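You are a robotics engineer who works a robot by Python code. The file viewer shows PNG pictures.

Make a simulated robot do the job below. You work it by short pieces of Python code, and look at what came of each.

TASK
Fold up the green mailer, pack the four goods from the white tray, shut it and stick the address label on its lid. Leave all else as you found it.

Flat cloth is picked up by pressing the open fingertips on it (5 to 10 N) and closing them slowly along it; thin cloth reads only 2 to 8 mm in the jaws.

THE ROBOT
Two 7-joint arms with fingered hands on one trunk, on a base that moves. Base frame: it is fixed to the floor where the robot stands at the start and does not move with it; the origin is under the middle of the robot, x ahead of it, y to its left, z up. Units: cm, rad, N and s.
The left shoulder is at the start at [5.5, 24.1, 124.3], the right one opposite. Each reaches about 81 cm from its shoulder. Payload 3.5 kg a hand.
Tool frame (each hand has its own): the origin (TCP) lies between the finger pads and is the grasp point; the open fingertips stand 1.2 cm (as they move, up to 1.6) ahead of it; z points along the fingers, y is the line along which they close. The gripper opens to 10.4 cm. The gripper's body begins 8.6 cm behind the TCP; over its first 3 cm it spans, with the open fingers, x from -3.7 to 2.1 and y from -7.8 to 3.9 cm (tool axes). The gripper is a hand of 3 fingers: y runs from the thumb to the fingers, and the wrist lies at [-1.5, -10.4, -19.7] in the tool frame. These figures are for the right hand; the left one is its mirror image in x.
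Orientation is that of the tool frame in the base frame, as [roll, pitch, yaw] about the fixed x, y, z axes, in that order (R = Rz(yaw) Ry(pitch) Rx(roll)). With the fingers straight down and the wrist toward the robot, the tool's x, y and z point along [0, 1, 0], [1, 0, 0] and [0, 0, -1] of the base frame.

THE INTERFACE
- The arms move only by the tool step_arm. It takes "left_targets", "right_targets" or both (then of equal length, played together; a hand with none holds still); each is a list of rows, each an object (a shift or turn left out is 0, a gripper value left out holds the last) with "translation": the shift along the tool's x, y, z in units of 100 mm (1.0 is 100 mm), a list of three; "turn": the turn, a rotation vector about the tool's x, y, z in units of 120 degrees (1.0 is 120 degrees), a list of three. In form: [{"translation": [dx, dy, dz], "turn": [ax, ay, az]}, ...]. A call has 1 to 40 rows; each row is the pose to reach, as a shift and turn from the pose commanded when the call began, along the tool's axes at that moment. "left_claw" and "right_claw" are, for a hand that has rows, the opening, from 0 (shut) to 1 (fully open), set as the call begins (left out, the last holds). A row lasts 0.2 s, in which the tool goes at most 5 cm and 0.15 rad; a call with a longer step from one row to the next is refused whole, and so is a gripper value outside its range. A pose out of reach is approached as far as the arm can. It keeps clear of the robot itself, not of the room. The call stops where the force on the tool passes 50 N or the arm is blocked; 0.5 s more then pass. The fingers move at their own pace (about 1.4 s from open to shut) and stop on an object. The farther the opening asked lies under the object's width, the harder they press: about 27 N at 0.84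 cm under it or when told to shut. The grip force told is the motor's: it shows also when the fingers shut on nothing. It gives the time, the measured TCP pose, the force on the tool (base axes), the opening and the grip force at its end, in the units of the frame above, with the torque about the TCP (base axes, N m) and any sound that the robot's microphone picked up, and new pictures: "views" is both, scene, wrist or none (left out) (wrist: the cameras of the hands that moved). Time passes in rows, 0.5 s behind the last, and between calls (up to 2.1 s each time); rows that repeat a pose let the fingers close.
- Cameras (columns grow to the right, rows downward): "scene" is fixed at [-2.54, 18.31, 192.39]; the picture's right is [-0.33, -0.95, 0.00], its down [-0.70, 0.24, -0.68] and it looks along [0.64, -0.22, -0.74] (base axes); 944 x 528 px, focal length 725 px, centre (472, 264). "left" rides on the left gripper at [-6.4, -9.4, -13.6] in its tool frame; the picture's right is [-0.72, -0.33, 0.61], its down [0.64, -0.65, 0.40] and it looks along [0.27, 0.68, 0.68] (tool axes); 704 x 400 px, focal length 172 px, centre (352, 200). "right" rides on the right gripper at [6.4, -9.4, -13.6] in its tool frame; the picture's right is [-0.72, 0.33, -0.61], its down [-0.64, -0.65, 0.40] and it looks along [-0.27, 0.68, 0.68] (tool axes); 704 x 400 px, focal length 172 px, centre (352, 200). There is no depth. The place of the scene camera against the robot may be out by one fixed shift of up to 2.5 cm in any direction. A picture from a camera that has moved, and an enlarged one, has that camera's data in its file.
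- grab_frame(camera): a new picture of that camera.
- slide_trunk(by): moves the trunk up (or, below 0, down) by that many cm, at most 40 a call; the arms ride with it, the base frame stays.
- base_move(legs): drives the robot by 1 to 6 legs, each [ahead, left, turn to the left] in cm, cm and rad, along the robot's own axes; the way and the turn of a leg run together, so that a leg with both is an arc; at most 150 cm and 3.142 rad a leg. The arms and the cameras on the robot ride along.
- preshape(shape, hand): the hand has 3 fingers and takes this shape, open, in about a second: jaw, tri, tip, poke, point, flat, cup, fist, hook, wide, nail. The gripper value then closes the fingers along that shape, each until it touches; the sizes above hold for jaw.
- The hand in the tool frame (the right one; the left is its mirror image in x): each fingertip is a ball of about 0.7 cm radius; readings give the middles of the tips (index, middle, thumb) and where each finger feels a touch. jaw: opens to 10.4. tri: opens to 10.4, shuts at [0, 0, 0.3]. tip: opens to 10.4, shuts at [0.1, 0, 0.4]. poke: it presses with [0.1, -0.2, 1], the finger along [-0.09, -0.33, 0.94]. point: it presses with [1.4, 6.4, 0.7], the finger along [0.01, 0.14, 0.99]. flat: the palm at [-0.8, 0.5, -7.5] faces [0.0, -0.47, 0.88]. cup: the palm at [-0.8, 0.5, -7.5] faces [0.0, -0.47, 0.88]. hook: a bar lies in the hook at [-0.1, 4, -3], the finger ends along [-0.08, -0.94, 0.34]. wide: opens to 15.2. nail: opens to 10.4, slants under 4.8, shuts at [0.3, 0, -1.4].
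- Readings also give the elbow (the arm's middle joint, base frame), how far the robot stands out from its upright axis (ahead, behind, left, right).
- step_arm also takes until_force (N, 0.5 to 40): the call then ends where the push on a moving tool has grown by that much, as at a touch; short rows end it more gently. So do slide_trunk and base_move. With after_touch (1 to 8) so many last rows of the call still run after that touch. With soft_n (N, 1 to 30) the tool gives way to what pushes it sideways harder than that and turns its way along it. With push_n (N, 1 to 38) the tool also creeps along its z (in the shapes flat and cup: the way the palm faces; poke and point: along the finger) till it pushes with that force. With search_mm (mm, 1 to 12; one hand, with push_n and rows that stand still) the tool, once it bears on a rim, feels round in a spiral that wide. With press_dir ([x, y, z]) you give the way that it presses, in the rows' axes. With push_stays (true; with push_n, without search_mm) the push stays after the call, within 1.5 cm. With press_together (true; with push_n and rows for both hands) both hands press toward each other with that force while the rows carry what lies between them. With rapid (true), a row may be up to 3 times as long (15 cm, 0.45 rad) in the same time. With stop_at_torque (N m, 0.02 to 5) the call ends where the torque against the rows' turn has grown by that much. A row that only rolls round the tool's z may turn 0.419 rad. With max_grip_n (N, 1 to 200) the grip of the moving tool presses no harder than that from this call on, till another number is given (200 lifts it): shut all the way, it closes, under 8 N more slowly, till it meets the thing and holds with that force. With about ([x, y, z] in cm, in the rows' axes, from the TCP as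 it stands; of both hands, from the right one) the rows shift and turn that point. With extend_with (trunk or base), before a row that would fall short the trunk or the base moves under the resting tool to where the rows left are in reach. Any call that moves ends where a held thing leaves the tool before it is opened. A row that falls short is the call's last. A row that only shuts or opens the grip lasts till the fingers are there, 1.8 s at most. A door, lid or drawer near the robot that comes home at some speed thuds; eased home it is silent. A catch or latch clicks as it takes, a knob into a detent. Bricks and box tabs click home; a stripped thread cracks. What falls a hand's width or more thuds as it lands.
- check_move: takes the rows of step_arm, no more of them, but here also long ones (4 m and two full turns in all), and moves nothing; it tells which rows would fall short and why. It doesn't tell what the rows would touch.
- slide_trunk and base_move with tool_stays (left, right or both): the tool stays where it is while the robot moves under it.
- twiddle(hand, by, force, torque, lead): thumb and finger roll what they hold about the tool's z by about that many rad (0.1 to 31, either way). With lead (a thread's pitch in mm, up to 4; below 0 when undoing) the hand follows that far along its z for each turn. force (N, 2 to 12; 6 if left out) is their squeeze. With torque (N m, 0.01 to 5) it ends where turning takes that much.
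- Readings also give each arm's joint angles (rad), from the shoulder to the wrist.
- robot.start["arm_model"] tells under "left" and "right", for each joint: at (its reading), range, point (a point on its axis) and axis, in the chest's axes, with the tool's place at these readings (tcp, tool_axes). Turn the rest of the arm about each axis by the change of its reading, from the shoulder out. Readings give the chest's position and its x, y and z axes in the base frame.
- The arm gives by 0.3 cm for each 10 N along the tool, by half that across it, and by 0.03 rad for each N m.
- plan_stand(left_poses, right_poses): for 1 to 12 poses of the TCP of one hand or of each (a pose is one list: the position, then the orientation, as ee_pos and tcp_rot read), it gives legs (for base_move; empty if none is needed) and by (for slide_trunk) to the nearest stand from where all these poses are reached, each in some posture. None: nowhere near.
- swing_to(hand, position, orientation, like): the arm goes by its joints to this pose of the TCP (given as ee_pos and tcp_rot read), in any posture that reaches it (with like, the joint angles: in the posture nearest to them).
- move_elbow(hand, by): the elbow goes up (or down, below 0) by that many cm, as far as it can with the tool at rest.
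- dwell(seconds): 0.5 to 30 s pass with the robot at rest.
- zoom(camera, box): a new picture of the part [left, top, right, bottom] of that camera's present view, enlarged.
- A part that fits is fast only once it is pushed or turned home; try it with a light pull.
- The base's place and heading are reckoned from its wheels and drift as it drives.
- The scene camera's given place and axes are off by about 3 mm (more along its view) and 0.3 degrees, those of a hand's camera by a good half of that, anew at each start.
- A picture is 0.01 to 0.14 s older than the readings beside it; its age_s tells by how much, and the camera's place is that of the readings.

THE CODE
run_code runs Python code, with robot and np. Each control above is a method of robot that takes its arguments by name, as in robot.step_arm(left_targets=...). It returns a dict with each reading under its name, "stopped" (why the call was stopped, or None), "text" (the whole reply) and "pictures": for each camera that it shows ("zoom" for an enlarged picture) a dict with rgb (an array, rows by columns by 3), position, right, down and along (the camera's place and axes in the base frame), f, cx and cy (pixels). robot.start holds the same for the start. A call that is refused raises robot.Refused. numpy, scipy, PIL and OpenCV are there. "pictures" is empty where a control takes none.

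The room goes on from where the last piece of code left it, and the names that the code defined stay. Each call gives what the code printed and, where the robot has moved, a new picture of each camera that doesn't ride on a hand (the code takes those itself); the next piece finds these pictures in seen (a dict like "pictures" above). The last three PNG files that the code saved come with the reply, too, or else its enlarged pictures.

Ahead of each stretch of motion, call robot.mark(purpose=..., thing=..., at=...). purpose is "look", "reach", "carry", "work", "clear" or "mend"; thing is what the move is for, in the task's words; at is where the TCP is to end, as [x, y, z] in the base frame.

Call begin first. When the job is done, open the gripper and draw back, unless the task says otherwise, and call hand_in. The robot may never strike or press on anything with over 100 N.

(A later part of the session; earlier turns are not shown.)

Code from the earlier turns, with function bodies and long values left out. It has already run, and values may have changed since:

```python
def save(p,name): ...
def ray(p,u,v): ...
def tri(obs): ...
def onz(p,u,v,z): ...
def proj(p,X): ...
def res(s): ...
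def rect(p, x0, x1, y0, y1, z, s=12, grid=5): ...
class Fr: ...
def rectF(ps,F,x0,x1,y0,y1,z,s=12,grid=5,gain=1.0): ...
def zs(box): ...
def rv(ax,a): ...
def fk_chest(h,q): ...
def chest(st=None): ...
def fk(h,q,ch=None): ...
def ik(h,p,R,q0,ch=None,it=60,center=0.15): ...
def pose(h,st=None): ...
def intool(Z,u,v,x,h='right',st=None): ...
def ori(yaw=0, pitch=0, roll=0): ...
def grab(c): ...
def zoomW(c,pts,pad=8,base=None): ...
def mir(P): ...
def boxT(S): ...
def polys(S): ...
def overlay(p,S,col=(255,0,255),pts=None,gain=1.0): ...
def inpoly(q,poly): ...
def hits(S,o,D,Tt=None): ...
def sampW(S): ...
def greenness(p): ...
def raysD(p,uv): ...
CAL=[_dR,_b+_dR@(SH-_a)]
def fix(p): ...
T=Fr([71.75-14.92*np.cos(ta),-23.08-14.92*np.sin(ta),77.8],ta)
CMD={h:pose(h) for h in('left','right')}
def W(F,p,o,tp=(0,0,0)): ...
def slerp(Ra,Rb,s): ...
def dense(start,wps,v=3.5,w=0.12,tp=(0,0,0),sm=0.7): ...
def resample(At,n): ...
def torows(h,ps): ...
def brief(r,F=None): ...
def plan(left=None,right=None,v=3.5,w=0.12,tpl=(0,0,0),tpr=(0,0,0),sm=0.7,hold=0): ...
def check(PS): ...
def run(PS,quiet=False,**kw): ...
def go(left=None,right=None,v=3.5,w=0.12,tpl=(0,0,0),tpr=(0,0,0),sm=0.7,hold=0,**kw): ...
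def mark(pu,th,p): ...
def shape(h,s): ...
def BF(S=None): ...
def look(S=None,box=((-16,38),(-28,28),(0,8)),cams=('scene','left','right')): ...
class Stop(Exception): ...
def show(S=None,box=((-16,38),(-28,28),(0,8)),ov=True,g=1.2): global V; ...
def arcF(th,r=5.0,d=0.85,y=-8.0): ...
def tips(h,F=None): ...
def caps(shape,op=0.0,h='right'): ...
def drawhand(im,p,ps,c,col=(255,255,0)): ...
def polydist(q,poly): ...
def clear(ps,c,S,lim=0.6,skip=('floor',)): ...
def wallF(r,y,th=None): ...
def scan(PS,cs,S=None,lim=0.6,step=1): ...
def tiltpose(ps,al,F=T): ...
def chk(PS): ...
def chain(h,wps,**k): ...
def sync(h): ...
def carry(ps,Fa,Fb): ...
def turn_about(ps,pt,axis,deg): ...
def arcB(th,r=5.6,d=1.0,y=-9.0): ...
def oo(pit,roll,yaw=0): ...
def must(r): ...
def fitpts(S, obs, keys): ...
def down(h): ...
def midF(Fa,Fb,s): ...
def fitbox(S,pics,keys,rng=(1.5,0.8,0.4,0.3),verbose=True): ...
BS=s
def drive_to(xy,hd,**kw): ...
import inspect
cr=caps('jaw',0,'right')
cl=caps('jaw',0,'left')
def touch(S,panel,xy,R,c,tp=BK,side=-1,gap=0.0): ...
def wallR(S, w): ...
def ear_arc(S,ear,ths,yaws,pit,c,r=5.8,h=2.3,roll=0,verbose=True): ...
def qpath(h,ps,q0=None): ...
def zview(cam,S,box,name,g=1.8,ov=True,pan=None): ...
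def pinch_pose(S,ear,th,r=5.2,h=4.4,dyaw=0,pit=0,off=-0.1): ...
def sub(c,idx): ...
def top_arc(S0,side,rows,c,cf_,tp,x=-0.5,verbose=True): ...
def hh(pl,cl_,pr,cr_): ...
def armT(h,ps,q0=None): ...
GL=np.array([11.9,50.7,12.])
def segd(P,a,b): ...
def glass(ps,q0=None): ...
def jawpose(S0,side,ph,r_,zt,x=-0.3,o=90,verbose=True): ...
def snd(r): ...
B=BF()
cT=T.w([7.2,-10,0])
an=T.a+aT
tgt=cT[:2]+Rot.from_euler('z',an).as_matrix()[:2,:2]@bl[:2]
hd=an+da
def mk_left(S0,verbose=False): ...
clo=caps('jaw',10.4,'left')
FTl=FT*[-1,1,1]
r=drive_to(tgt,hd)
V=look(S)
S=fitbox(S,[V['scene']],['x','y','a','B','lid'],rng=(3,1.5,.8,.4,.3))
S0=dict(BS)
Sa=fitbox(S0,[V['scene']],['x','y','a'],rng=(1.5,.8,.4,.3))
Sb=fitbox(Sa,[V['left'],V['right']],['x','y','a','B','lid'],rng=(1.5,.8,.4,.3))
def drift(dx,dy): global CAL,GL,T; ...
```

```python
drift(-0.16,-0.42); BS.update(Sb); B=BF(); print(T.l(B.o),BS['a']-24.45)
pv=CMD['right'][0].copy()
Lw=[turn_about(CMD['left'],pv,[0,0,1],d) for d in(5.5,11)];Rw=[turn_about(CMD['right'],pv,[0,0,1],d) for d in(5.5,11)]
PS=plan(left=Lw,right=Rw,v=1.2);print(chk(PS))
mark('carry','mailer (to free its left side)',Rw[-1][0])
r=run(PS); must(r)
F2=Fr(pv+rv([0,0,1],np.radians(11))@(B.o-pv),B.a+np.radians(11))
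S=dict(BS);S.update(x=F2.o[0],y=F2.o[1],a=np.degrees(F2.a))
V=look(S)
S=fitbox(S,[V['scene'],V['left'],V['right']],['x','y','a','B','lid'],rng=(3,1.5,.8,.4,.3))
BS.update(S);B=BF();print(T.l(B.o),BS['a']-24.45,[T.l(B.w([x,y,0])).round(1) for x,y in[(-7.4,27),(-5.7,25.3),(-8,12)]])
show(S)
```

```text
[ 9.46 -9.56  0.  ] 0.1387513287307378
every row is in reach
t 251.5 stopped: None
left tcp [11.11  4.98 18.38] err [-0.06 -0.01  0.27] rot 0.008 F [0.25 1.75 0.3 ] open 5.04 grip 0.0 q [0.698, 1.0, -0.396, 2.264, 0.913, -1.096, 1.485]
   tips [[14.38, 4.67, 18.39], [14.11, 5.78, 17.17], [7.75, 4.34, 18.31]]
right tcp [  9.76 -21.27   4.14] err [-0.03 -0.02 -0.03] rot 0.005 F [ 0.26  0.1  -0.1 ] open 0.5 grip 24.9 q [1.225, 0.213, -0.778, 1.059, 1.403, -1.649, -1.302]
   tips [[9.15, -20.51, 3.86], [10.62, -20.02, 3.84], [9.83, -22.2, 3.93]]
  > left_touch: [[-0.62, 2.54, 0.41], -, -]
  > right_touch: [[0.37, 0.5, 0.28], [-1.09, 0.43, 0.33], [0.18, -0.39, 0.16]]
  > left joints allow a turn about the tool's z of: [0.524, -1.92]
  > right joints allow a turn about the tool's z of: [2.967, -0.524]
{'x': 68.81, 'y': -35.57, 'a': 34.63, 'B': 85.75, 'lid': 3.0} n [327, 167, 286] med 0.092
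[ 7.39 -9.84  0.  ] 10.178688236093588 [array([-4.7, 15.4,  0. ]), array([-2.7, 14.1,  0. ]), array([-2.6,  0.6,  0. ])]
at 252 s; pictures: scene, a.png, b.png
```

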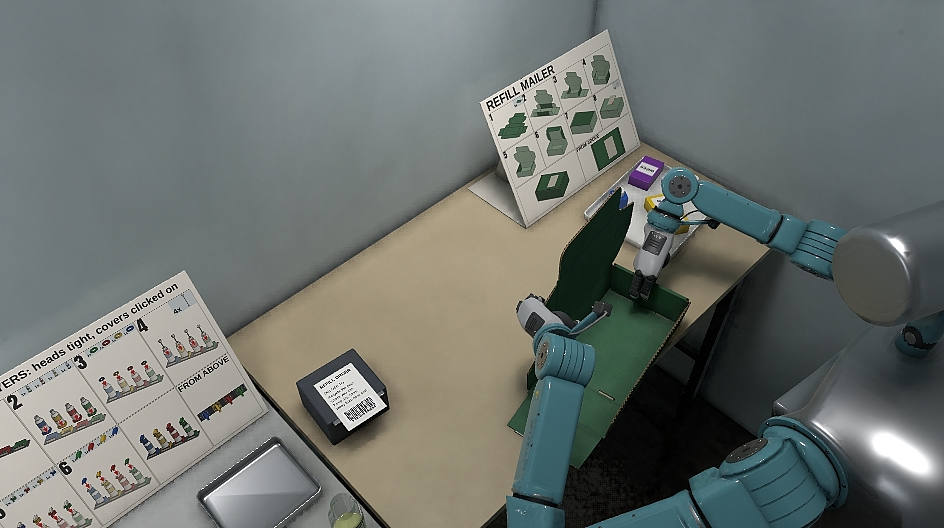

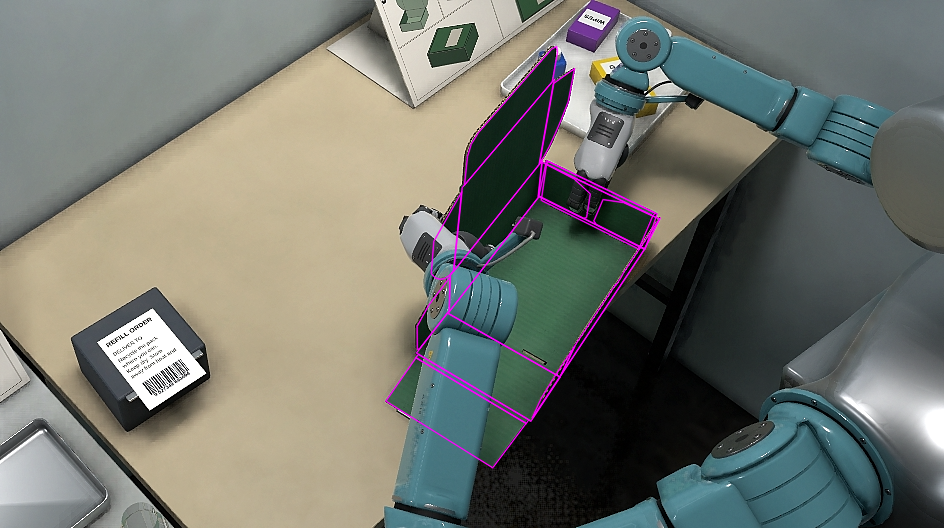

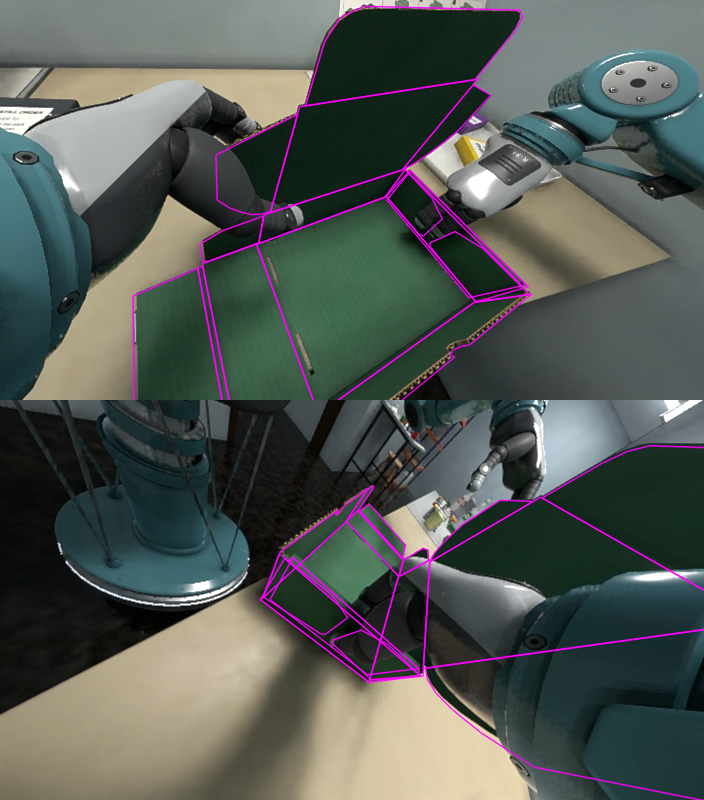

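```python
BS['lid']=1.5
LO=mk_left(BS,verbose=True)
hold=W(B,(1.5,-2.5,2.2),(64,6,0))
RA=[W(B,(0.2,-11.9,9.9),(90,0,0))]
RB=[W(B,(0.8,-6.5,10.2),(76,3,0)),W(B,(1.4,-2.8,6.5),(65,6,0)),hold]
c0=CMD['left'];LA=[(c0[0]+c0[1]@[0,0.4,-6.0],c0[1])]
b0=LO['B'][0]
LB=[(B.w([9.5,24,15]),slerp(c0[1],b0[1],0.5)),(b0[0]+B.R@[0.3,5.5,3],b0[1]),(b0[0]+B.R@[0.5,2.5,0.3],b0[1]),(b0[0]+B.R@[0.3,0,0],b0[1],2.0)]
CL=chain('left',LA+LB+LO['B'][1:]);CR=chain('right',RA+RB)
print(chk(CL));print(chk(CR))
scan(chain('left',LA+LB),{'left':cl},BS,1.0);scan(CR,{'right':cr},BS,1.0)
print(glass(CL['left'][::3]))
for a in armT('left',CL['left'][::4]): print(a.round(0).tolist())
print([hh(p,cl,hold,cr) for p in LO['B']+LO['F']],[hh(p,clo,hold,cr) for p in LO['T']+[j[0] for j in LO['J']]])
```

```text
eBl -8 -66 [11.1 17.5  3.1] (np.float64(2.36), 11, [11.5, 20.0]) {}
eBl 15 -70 [ 8.1 18.2  3.3] (np.float64(1.58), 6, [14.7, 17.1]) {}
eBl 40 -75 [ 5.7 17.7  3.5] (np.float64(1.64), 7, [14.0, 17.5]) {}
eBl 65 -80 [ 3.6 16.   3.6] (np.float64(1.46), 7, [11.1, 17.8]) {}
eBl 90 -80 [ 2.4 13.6  3.7] (np.float64(1.28), 7, [11.1, 18.0]) {}
eBl 115 -80 [ 2.3 11.2  3.7] (np.float64(1.43), 9, [11.1, 16.5]) {}
eBl 128 -80 [ 2.6 10.1  3.7] (np.float64(1.64), 9, [11.1, 16.7]) {}
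eBl 138 -80 [3.  9.2 3.7] (np.float64(1.79), 8, [14.7, 16.6]) {}
eFl -8 -66 [-11.3  17.6   2.6] (np.float64(2.15), 8, [-14.3, 17.7]) {}
eFl 15 -71 [-8.8 18.3  2.8] (np.float64(2.0), 9, [-13.6, 18.0]) {}
eFl 40 -77 [-6.  17.8  3.1] (np.float64(1.76), 9, [-13.6, 18.4]) {}
eFl 65 -83 [-3.7 16.   3.3] (np.float64(1.49), 9, [-10.7, 18.4]) {}
eFl 90 -89 [-2.5 13.5  3.4] (np.float64(1.19), 7, [-10.7, 16.9]) {}
eFl 115 -95 [-2.4 11.1  3.4] (np.float64(1.34), 7, [-10.7, 17.1]) {}
eFl 128 -98 [-2.8  9.9  3.3] (np.float64(1.43), 7, [-10.7, 17.2]) {}
eFl 138 -100 [-3.2  9.   3.3] (np.float64(1.46), 7, [-10.7, 17.2]) {}
0 [-7.7 26.9 -6.1] (np.float64(0.95), 9, [-6.6, 27.5]) {'table': (1.4, 9)}
15 [-7.7 27.1 -2.5] (np.float64(0.95), 7, [-6.3, 24.7]) {}
35 [-7.1 26.4  2. ] (np.float64(1.07), 7, [-5.9, 24.9]) {}
55 [-5.1 24.3  6.1] (np.float64(1.04), 7, [-4.4, 25.1]) {}
75 [-2.5 20.8  8.8] (np.float64(0.92), 7, [-2.6, 25.2]) {}
90 [-1.1 17.6  9.7] (np.float64(0.86), 9, [0.1, 25.3]) {}
83 42 [-0.8 15.4  9.5] [-0.5 10.5 12.8] (np.float64(0.86), 7, [-1.3, 25.3]) {}
85 60 [-0.8 13.9  9.1] [-0.5  8.6 11.7] (np.float64(0.86), 7, [-1.4, 25.3]) {}
86 80 [-0.7 12.9  8.2] [-0.5  7.3 10. ] (np.float64(0.86), 7, [-1.4, 25.3]) {}
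95 f [0.  6.5 8.3] t [-0.  13.   4.1] op 6.3 pit 33 {'eFl': (0.6, 12), 'eBl': (0.6, 12), 'ol': (0.1, 12), 'il': (-0.0, 7)}
120 f [-0.   6.8  6. ] t [-0. 13.  4.] op 5.1 pit 18 {'eFl': (0.6, 12), 'eBl': (0.6, 12), 'ol': (0.1, 12), 'il': (0.0, 7)}
145 f [0.  8.  4.1] t [-0.  13.   3.6] op 3.6 pit 6 {'eFl': (0.6, 12), 'eBl': (0.6, 12), 'ol': (0.1, 12), 'sl': (0.4, 10), 'il': (0.0, 7)}
165 f [0.  9.4 3.3] t [-0.  13.   3.3] op 2.1 pit -0 {'eFl': (0.6, 12), 'eBl': (0.6, 12), 'ol': (0.1, 12), 'sl': (0.4, 10), 'il': (0.0, 7)}
every row is in reach
every row is in reach
left 0 {'dl': (-0.9, 7)}
left 1 {'dl': (0.2, 9)}
right 0 {'eFr': (-0.2, 7), 'eBr': (-0.4, 9), 'or': (-0.5, 12), 'sr': (0.6, 11), 'ir': (-0.3, 7)}
right 1 {'or': (0.2, 12), 'sr': (0.0, 9), 'ir': (0.0, 9)}
[np.float64(22.6), np.float64(24.5), np.float64(20.7), np.float64(16.5), np.float64(13.9), np.float64(17.3), np.float64(21.1)]
[[-30.0, 17.0, 34.0], [-16.0, 41.0, 21.0], [-1.0, 20.0, 32.0]]
[[-30.0, 17.0, 34.0], [-21.0, 45.0, 27.0], [1.0, 27.0, 31.0]]
[[-30.0, 17.0, 34.0], [-22.0, 45.0, 25.0], [3.0, 31.0, 25.0]]
[[-30.0, 17.0, 34.0], [-20.0, 41.0, 18.0], [6.0, 31.0, 18.0]]
[[-30.0, 17.0, 34.0], [-21.0, 39.0, 15.0], [4.0, 27.0, 15.0]]
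[[-30.0, 17.0, 34.0], [-19.0, 35.0, 12.0], [4.0, 19.0, 14.0]]
[17.2, 16.6, 15.5, 13.6, 11.1, 8.7, 7.7, 6.9, 19.5, 18.7, 17.0, 14.5, 11.6, 9.2, 8.2, 7.6] [9.5, 7.4, 5.9, 3.3, 2.9, 3.2, 4.2]
at 252 s; pictures: scene
```

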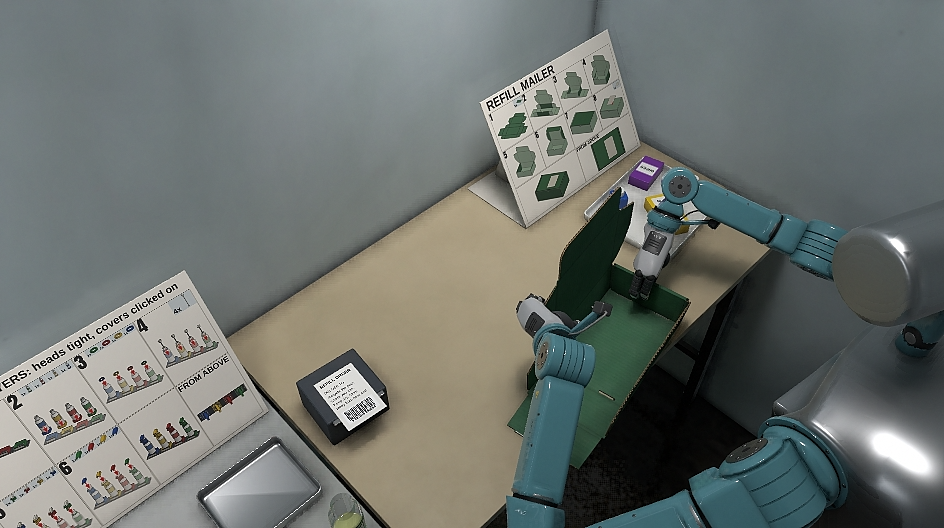

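```python
mark('clear','right side wall and lid of the mailer',RA[0][0])
r=run({'right':[CMD['right']]},right_claw=0.3,max_grip_n=200,quiet=True); must(r)
r=go(left=LA,right=RA,v=2.5,quiet=True); must(r)
mark('reach','back left ear of the mailer (right hand holds the floor)',LB[-1][0])
r=go(left=LB,right=RB,v=3.2,w=0.13,left_claw=0,right_claw=0,quiet=True); must(r)
mark('work','hold the mailer floor down',hold[0]-[0,0,1])
r=run({'right':[CMD['right']]*7},push_n=30,push_stays=True,press_dir=down('right'))
V=look()
S=fitbox(BS,[V['scene'],V['left'],V['right']],['x','y','a','B','lid','F'],rng=(1.5,.8,.4,.3))
show(S)
```

```text
t 259.5 stopped: None
left tcp [15.35  9.25  3.34] err [-0.19 -0.19  0.24] rot 0.006 F [0.28 0.86 0.1 ] open 0.0 grip 27.2 q [0.489, 0.859, -0.372, 1.702, 1.623, -0.696, -0.738]
   tips [[14.97, 8.91, 3.11], [16.5, 9.47, 3.14], [15.76, 9.29, 3.46]]
right tcp [  9.4  -12.05   1.23] err [-0.12 -0.16  0.91] rot 0.000 F [-7.15 -7.51 30.1 ] open 0.01 grip 27.1 q [0.986, 0.178, -0.766, 1.374, 1.154, -1.276, -0.747]
   tips [[8.83, -11.42, 0.85], [10.3, -12.08, 0.99], [9.42, -11.96, 1.18]]
  > left_mean force: [-0.1, -0.11, -0.08]
  > right_mean force: [-1.51, -5.89, 19.58]
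  > right_still pressing with: 30
  > right_touch: [-, -, [0.08, -0.04, 0.52]]
  > right joints allow a turn about the tool's z of: [2.094, -0.873]
{'x': 68.46, 'y': -35.67, 'a': 34.66, 'B': 83.01, 'lid': 4.62, 'F': 86.61} n [354, 209, 276] med 0.117
at 260 s; pictures: scene, a.png, b.png
```

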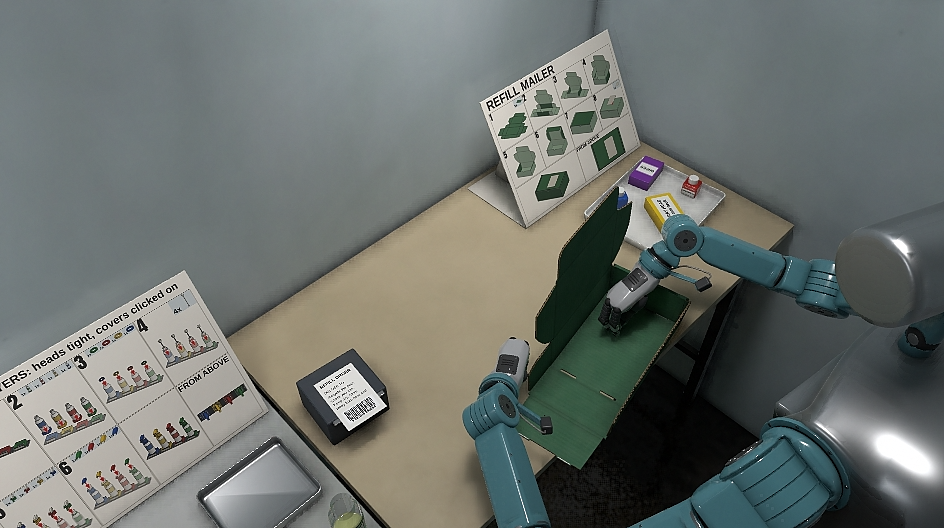

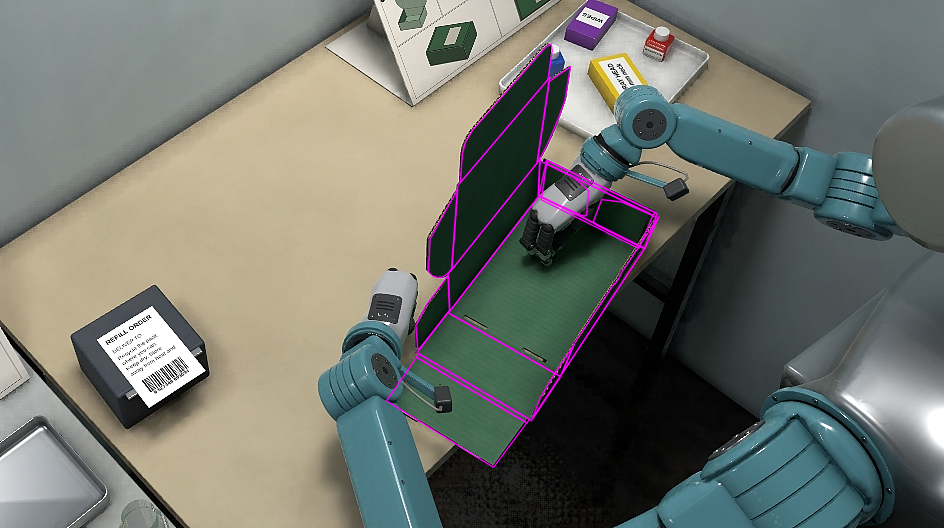

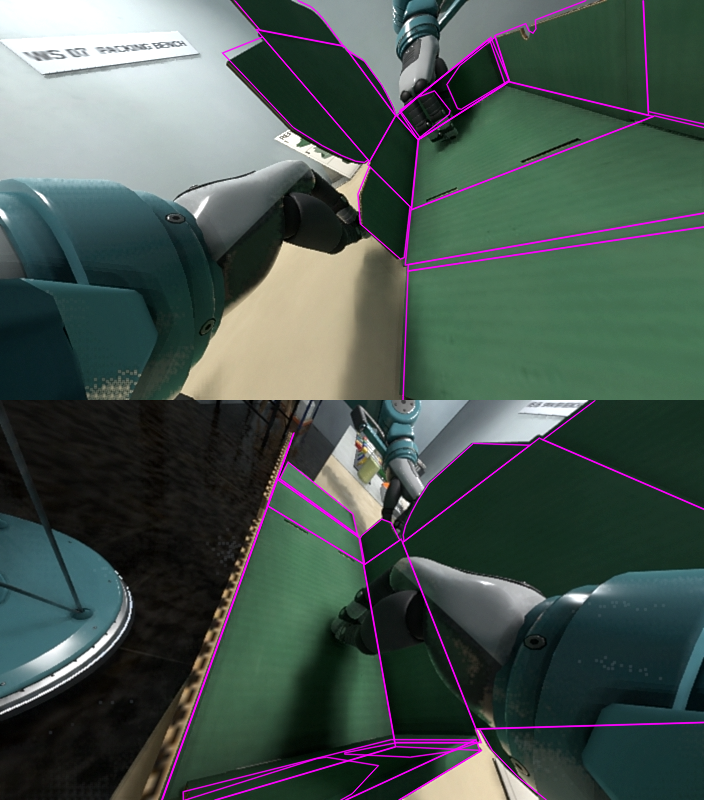

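```python
BS.update({k:S[k] for k in('x','y','a')});BS.update(B=84.5,lid=3,F=86);B=BF()
LO=mk_left(BS)
mark('work','back left ear of the mailer',LO['B'][-1][0])
r=go(left=LO['B'][1:],v=1.2,until_force=9)
S=dict(BS);S.update(eBl=135)
show(S)
```

```text
t 267.4 stopped: None
left tcp [ 8.41 -0.19  3.86] err [ 0.01 -0.03  0.1 ] rot 0.005 F [ 0.07  0.63 -0.3 ] open 0.0 grip 27.5 q [0.447, 0.742, -0.438, 1.829, 1.684, -0.717, -0.866]
   tips [[7.81, -0.26, 3.64], [9.48, -0.48, 3.79], [8.72, -0.38, 4.04]]
right tcp [  9.41 -12.04   1.23] err [-0.11 -0.16  0.91] rot 0.002 F [-5.94 -6.31 29.7 ] open 0.01 grip 26.9 q [0.984, 0.178, -0.766, 1.372, 1.152, -1.274, -0.749]
   tips [[8.88, -11.42, 0.98], [10.32, -12.08, 0.99], [9.44, -11.96, 1.18]]
  > left_touch: [-, [1.38, 2.49, -0.1], -]
  > right_still pressing with: 30
  > left joints allow a turn about the tool's z of: [2.793, -0.175]
at 267 s; pictures: scene, a.png, b.png
```

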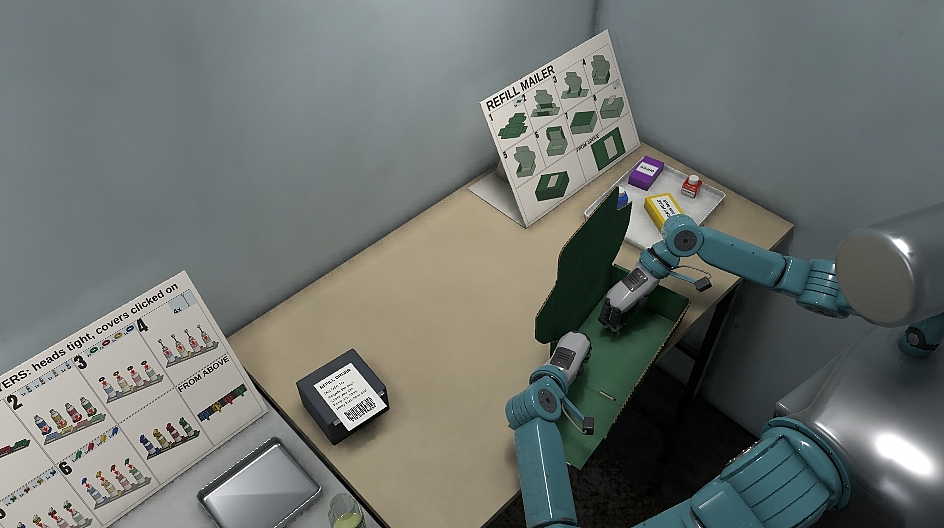

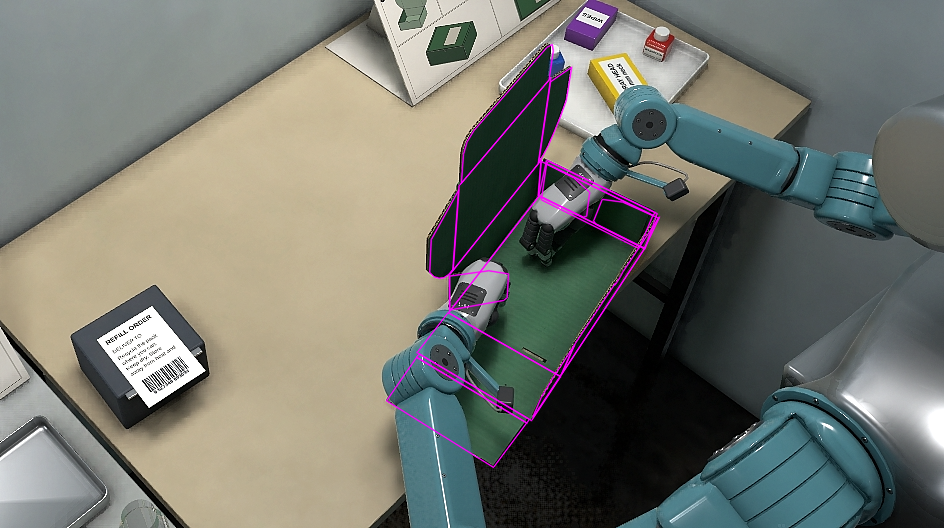

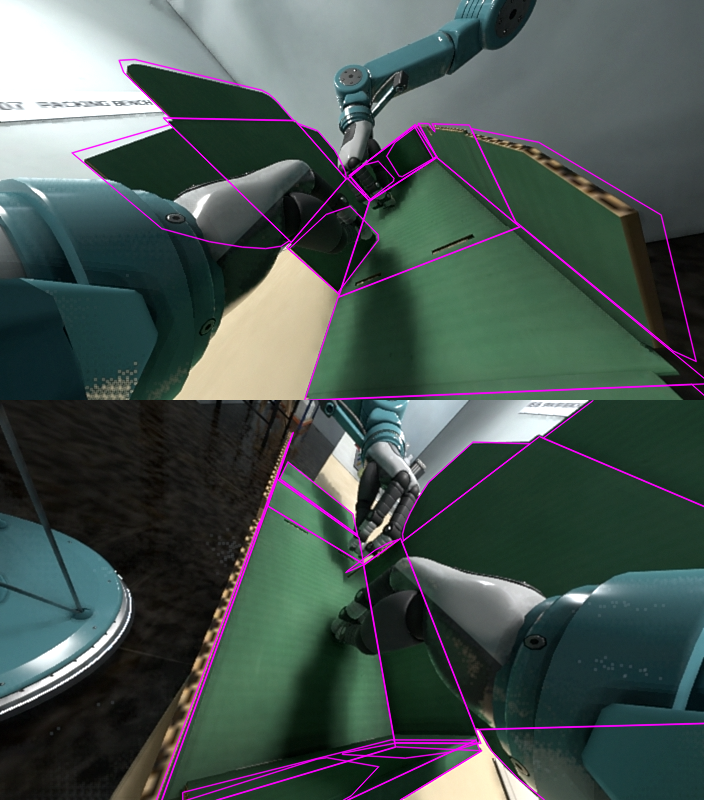

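```python
S1=dict(BS);S1['eBl']=82
f0=LO['F'][0];bk=LO['B']
tr=[bk[5]+(1.5,),bk[4]+(1.8,),(B.w([1.0,17.5,4.2]),bk[4][1]),(B.w([-4,22.8,4.5]),slerp(bk[4][1],f0[1],0.5)),(B.w([-11.8,22.6,3.4]),f0[1]),(f0[0]+B.R@[-0.5,1.0,0],f0[1]),(f0[0]+B.R@[-0.3,0,0],f0[1],2.0)]
PS=plan(left=tr,v=3.2);scan(PS,{'left':cl},S1,0.9);print(chk(chain('left',tr+LO['F'][1:])))
robot.dwell(seconds=7)
mark('reach','front left ear of the mailer',f0[0])
r=run(PS,quiet=True); must(r)
V=look()
S=fitbox(S1,[V['scene'],V['left'],V['right']],['x','y','a','B','F','eBl'],rng=(1.5,.8,.4,.3))
show(S)
```

```text
left 0 {'eBl': (-1.0, 11)}
left 1 {'eBl': (-0.8, 12)}
left 2 {'eBl': (-0.9, 9)}
left 3 {'eBl': (0.8, 7)}
every row is in reach
{'x': 68.57, 'y': -35.62, 'a': 34.84, 'B': 84.38, 'F': 85.63, 'eBl': 89.05} n [384, 277, 252] med 0.141
at 277 s; pictures: scene, a.png, b.png
```

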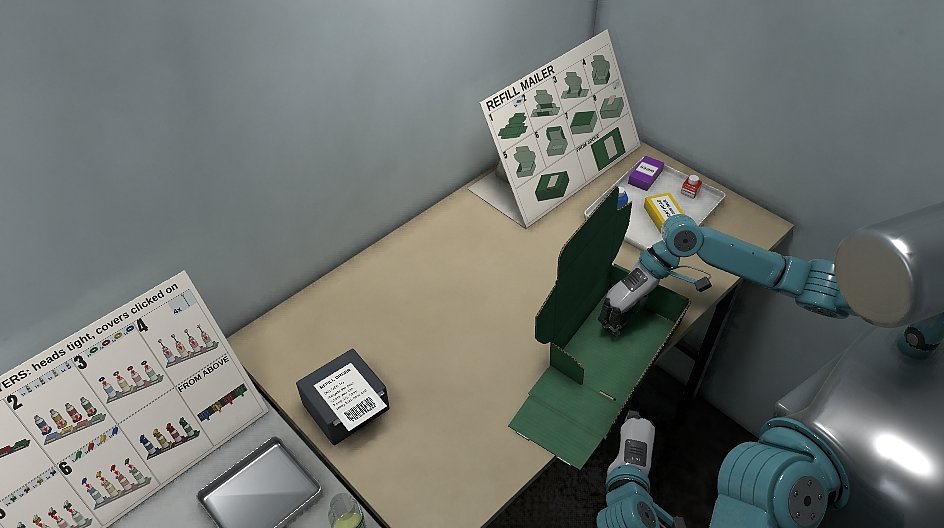

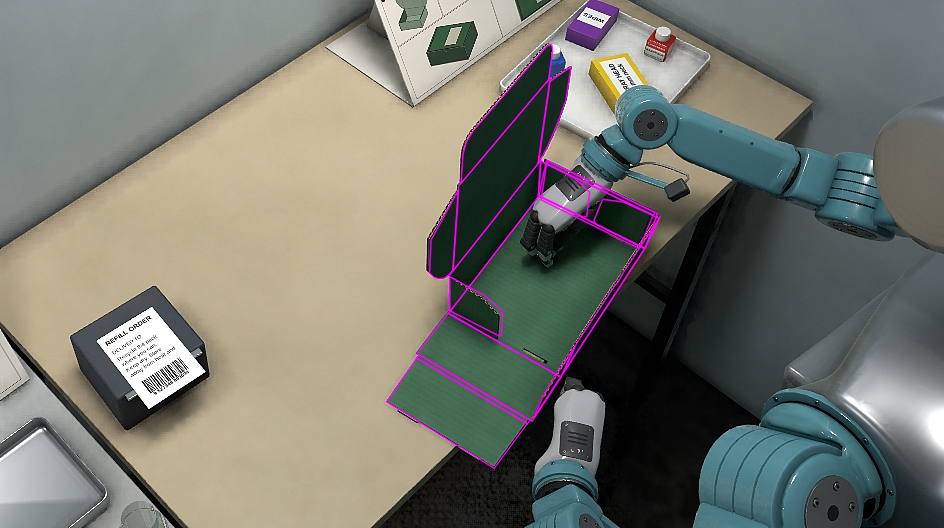

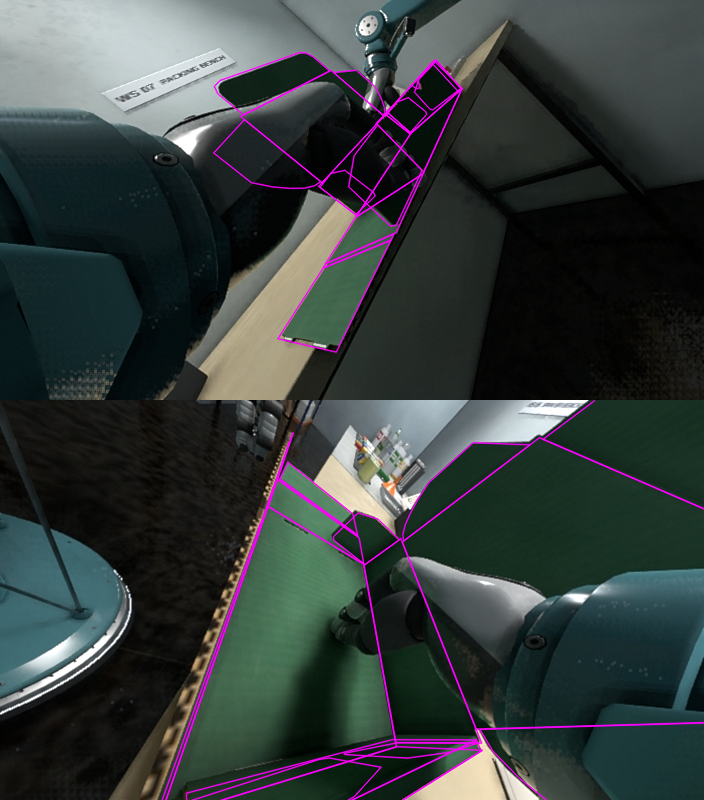

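```python
BS['eBl']=88
mark('work','front left ear of the mailer',LO['F'][-1][0])
r=go(left=LO['F'][:-1]+[(0.5*(LO['F'][-1][0]+LO['F'][-2][0]),LO['F'][-1][1])],v=1.2,until_force=7)
S=dict(BS);S.update(eFl=133)
show(S)
```

```text
t 284.1 stopped: None
left tcp [ 2.57 -1.14  3.32] err [ 0.11 -0.13  0.09] rot 0.005 F [0.07 0.41 0.3 ] open 0.0 grip 27.3 q [0.435, 0.73, -0.443, 1.84, 1.848, -0.96, -1.248]
   tips [[2.03, -1.0, 3.01], [3.47, -1.98, 3.28], [2.69, -1.48, 3.57]]
right tcp [  9.33 -12.06   1.21] err [-0.2  -0.18  0.89] rot 0.002 F [-3.91 -6.9  28.  ] open 0.01 grip 26.9 q [0.984, 0.176, -0.766, 1.368, 1.154, -1.272, -0.752]
   tips [[8.8, -11.44, 0.96], [10.23, -12.1, 0.97], [9.35, -11.97, 1.16]]
  > left_touch: [-, [0.39, 2.48, -0.1], -]
  > right_still pressing with: 30
  > left joints allow a turn about the tool's z of: [2.793, -0.524]
at 284 s; pictures: scene, a.png, b.png
```

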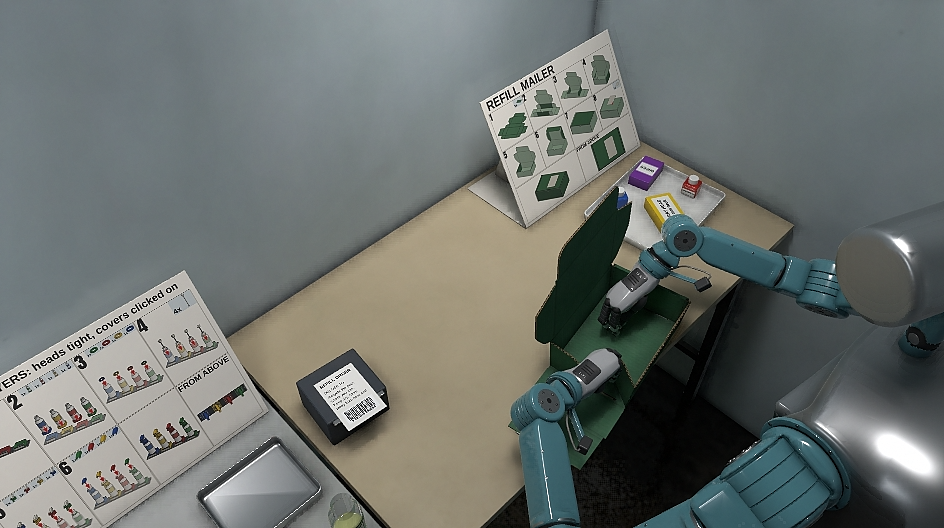

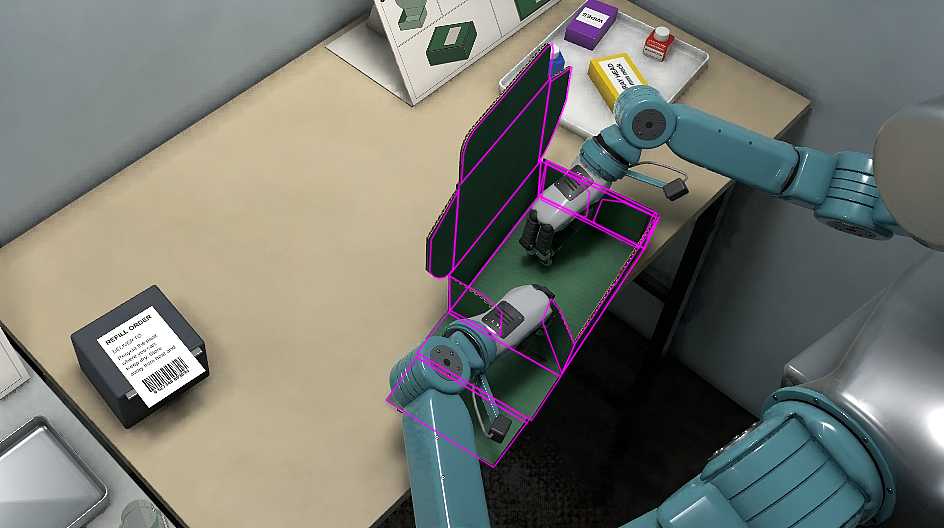

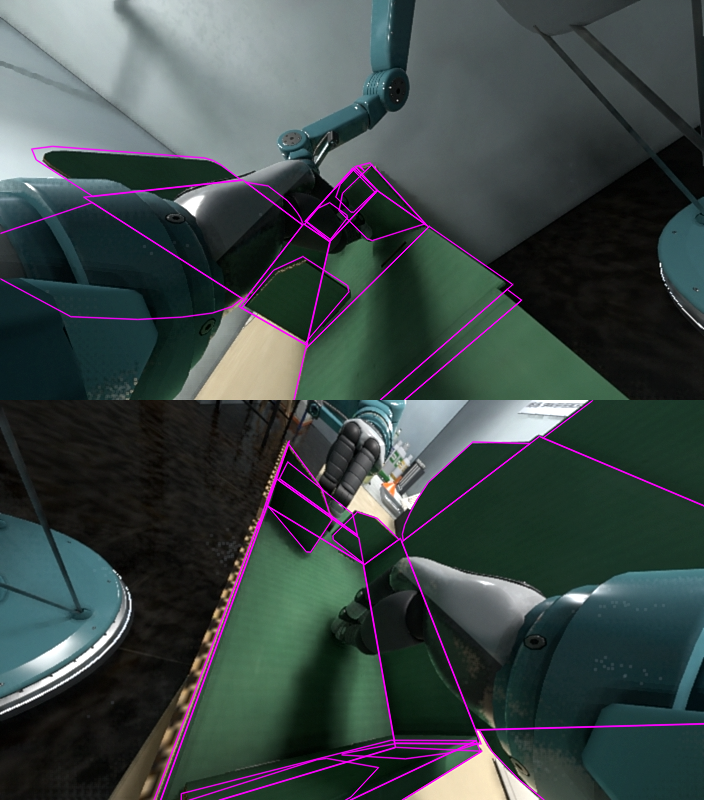

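```python
S1=dict(BS);S1['eFl']=84
fr=LO['F'];AS=LO['S']
st=(AS[0][0]+[0,0,-0.9],AS[0][1]);pre=(st[0]+B.R@[-3.6,3.2,0],st[1]);R0=fr[4][1]
tr=[fr[5]+(1.5,),fr[4]+(1.8,),(B.w([-3,18,5]),R0),(B.w([-6,25,7]),slerp(R0,st[1],0.3)),(B.w([-11,30.6,4]),slerp(R0,st[1],0.8)),(pre[0]+[0,0,2],pre[1]),pre,st+(2.0,)]
PS=plan(left=tr,v=3.5,w=0.13)
for i,ps in enumerate(PS['left']): print(i,B.l(ps[0]).round(1),clear(ps,cl if i<4 else clo,S1,1.0))
c=chk(chain('left',tr+AS));print(c)
print(min(glass(PS['left']+AS)))
assert 'every row' in c
robot.dwell(seconds=6)
mark('clear','front left ear of the mailer',PS['left'][3][0])
r=run({'left':PS['left'][:4]},quiet=True); must(r)
mark('reach','left side wall of the mailer',st[0])
r=run({'left':PS['left'][4:]},left_claw=1); must(r)
V=look()
S=fitbox(S1,[V['scene'],V['right']],['x','y','a','eBl','eFl'],rng=(1.5,.8,.4,.3))
show(S)
```

```text
0 [-2.8  9.9  3.2] {'eFl': (-1.1, 11)}
1 [-2.4 11.3  3.3] {'eFl': (-0.7, 12)}
2 [-2.5 13.1  3.3] {'eFl': (-0.9, 7)}
3 [-2.7 15.9  4.2] {}
4 [-3.4 19.   5.3] {'il': (0.4, 12), 'table': (0.7, 12)}
5 [-4.7 22.1  6.2] {'il': (1.0, 12)}
6 [-6.1 24.9  6.8] {}
7 [-7.4 26.6  6.1] {}
8 [-8.8 28.1  5.3] {}
9 [-10.2  29.7   4.5] {}
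10 [-11.   30.5   2.6] {}
11 [-11.2  30.4  -0.8] {}
12 [-11.3  30.2  -4.2] {}
13 [-11.   29.9  -6.9] {}
14 [-9.6 28.6 -7. ] {}
15 [-8.1 27.3 -7. ] {'il': (0.9, 9)}
16 [-7.7 26.9 -7. ] {'il': (0.9, 9)}
every row is in reach
17.9
t 294.3 stopped: None
left tcp [-5.06 15.21 -7.1 ] err [ 0.27 -0.16 -0.06] rot 0.007 F [ 0.06 -0.36 -0.5 ] open 9.62 grip 0.1 q [-0.351, 0.019, 0.421, 1.531, 2.433, -1.199, -2.304]
   tips [[-3.36, 13.37, -1.75], [-2.37, 14.68, -1.75], [-6.73, 16.39, -12.76]]
right tcp [  9.34 -12.03   1.21] err [-0.18 -0.15  0.89] rot 0.003 F [-3.39 -6.48 28.8 ] open 0.01 grip 26.8 q [0.984, 0.176, -0.766, 1.372, 1.154, -1.274, -0.749]
   tips [[8.81, -11.41, 0.96], [10.25, -12.07, 0.97], [9.36, -11.95, 1.16]]
  > right_still pressing with: 30
  > left joints allow a turn about the tool's z of: [1.571, -0.349]
{'x': 68.55, 'y': -35.55, 'a': 34.64, 'eBl': 87.82, 'eFl': 82.66} n [365, 236] med 0.093
at 296 s; pictures: scene, a.png, b.png
```

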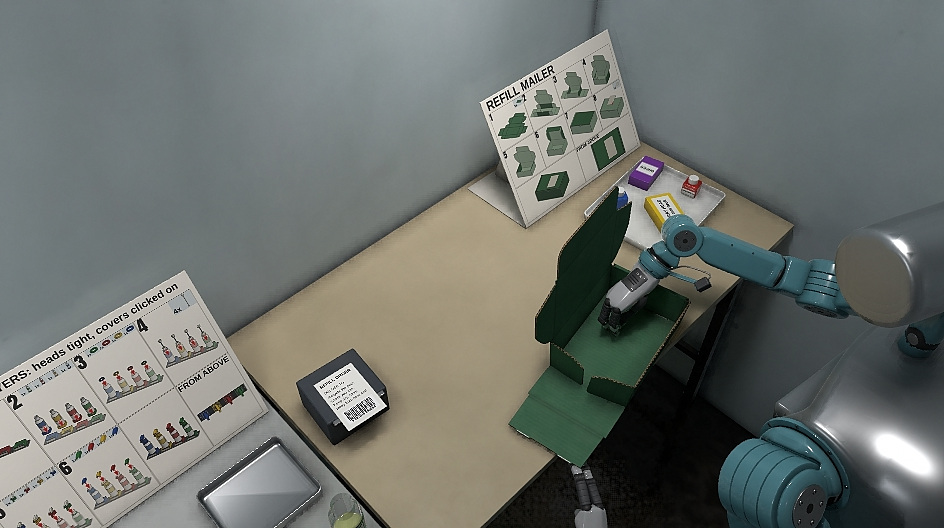

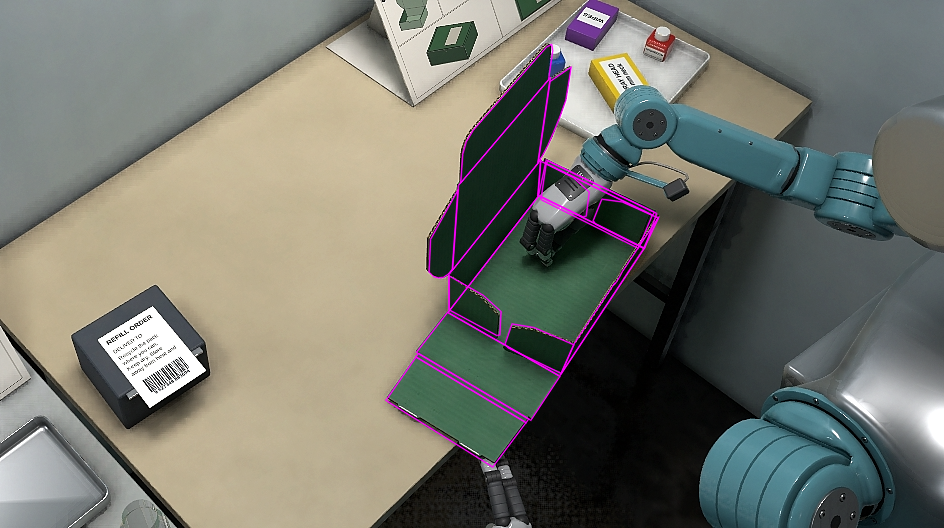

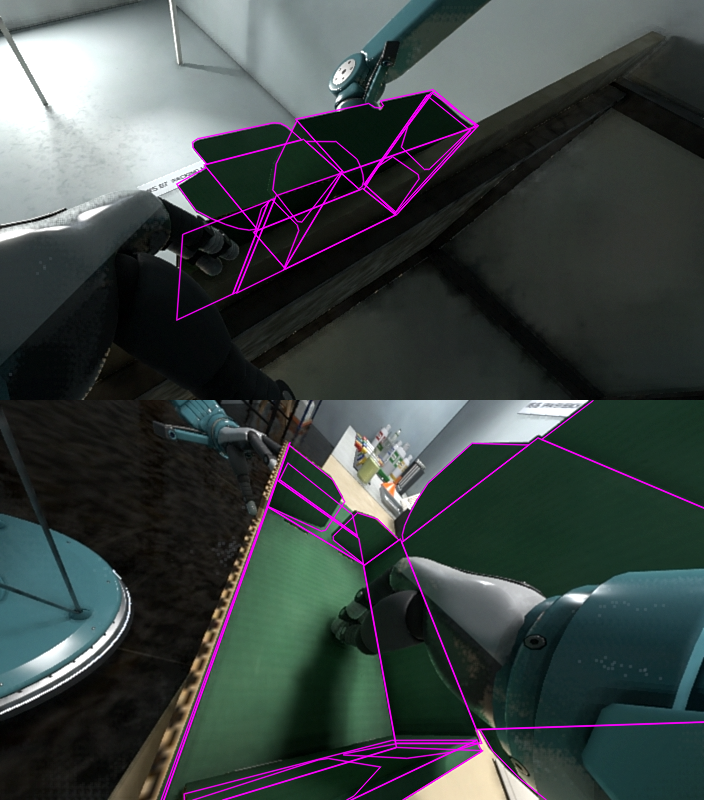

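```python
BS.update({k:S[k] for k in('x','y','a')});B=BF();LO=mk_left(BS)
seq=LO['S'][1:]+[p+(1.0,) for p in LO['T']]
print(chk(chain('left',seq)))
mark('work','left side wall of the mailer',seq[-1][0])
r=go(left=seq,tpl=FTl,v=1.3,until_force=8)
S=dict(BS);S.update({'ol':90,'sl':38,'il':38,'eFl':92,'eBl':92})
V=look()
S=fitbox(S,[V['scene'],V['left'],V['right']],['x','y','a','ol','sl','il'],rng=(1.5,.8,.4,.3))
show(S)
```

```text
every row is in reach
t 309.3 stopped: None
left tcp [3.98 2.82 8.34] err [-0.16 -0.08  0.15] rot 0.008 F [-0.82  1.58  2.3 ] open 9.7 grip 0.1 q [0.609, 0.979, -0.529, 2.049, 1.649, -0.887, -0.679]
   tips [[4.35, -2.65, 10.23], [6.13, -2.58, 10.22], [3.08, 8.13, 6.08]]
right tcp [  9.39 -11.87   1.36] err [-0.13  0.01  1.04] rot 0.004 F [-4.82 -5.28 31.1 ] open 0.01 grip 27.4 q [0.984, 0.176, -0.766, 1.37, 1.154, -1.271, -0.75]
   tips [[8.87, -11.24, 1.11], [10.3, -11.91, 1.12], [9.42, -11.78, 1.31]]
  > left_touch: [-, [0.94, 6.26, 1.12], -]
  > right_still pressing with: 30
  > left joints allow a turn about the tool's z of: [2.967, -1.92]
{'x': 68.66, 'y': -35.52, 'a': 35.18, 'ol': 93.75, 'sl': 32.82, 'il': 35.65} n [312, 295, 152] med 0.102
at 311 s; pictures: scene, a.png, b.png
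```

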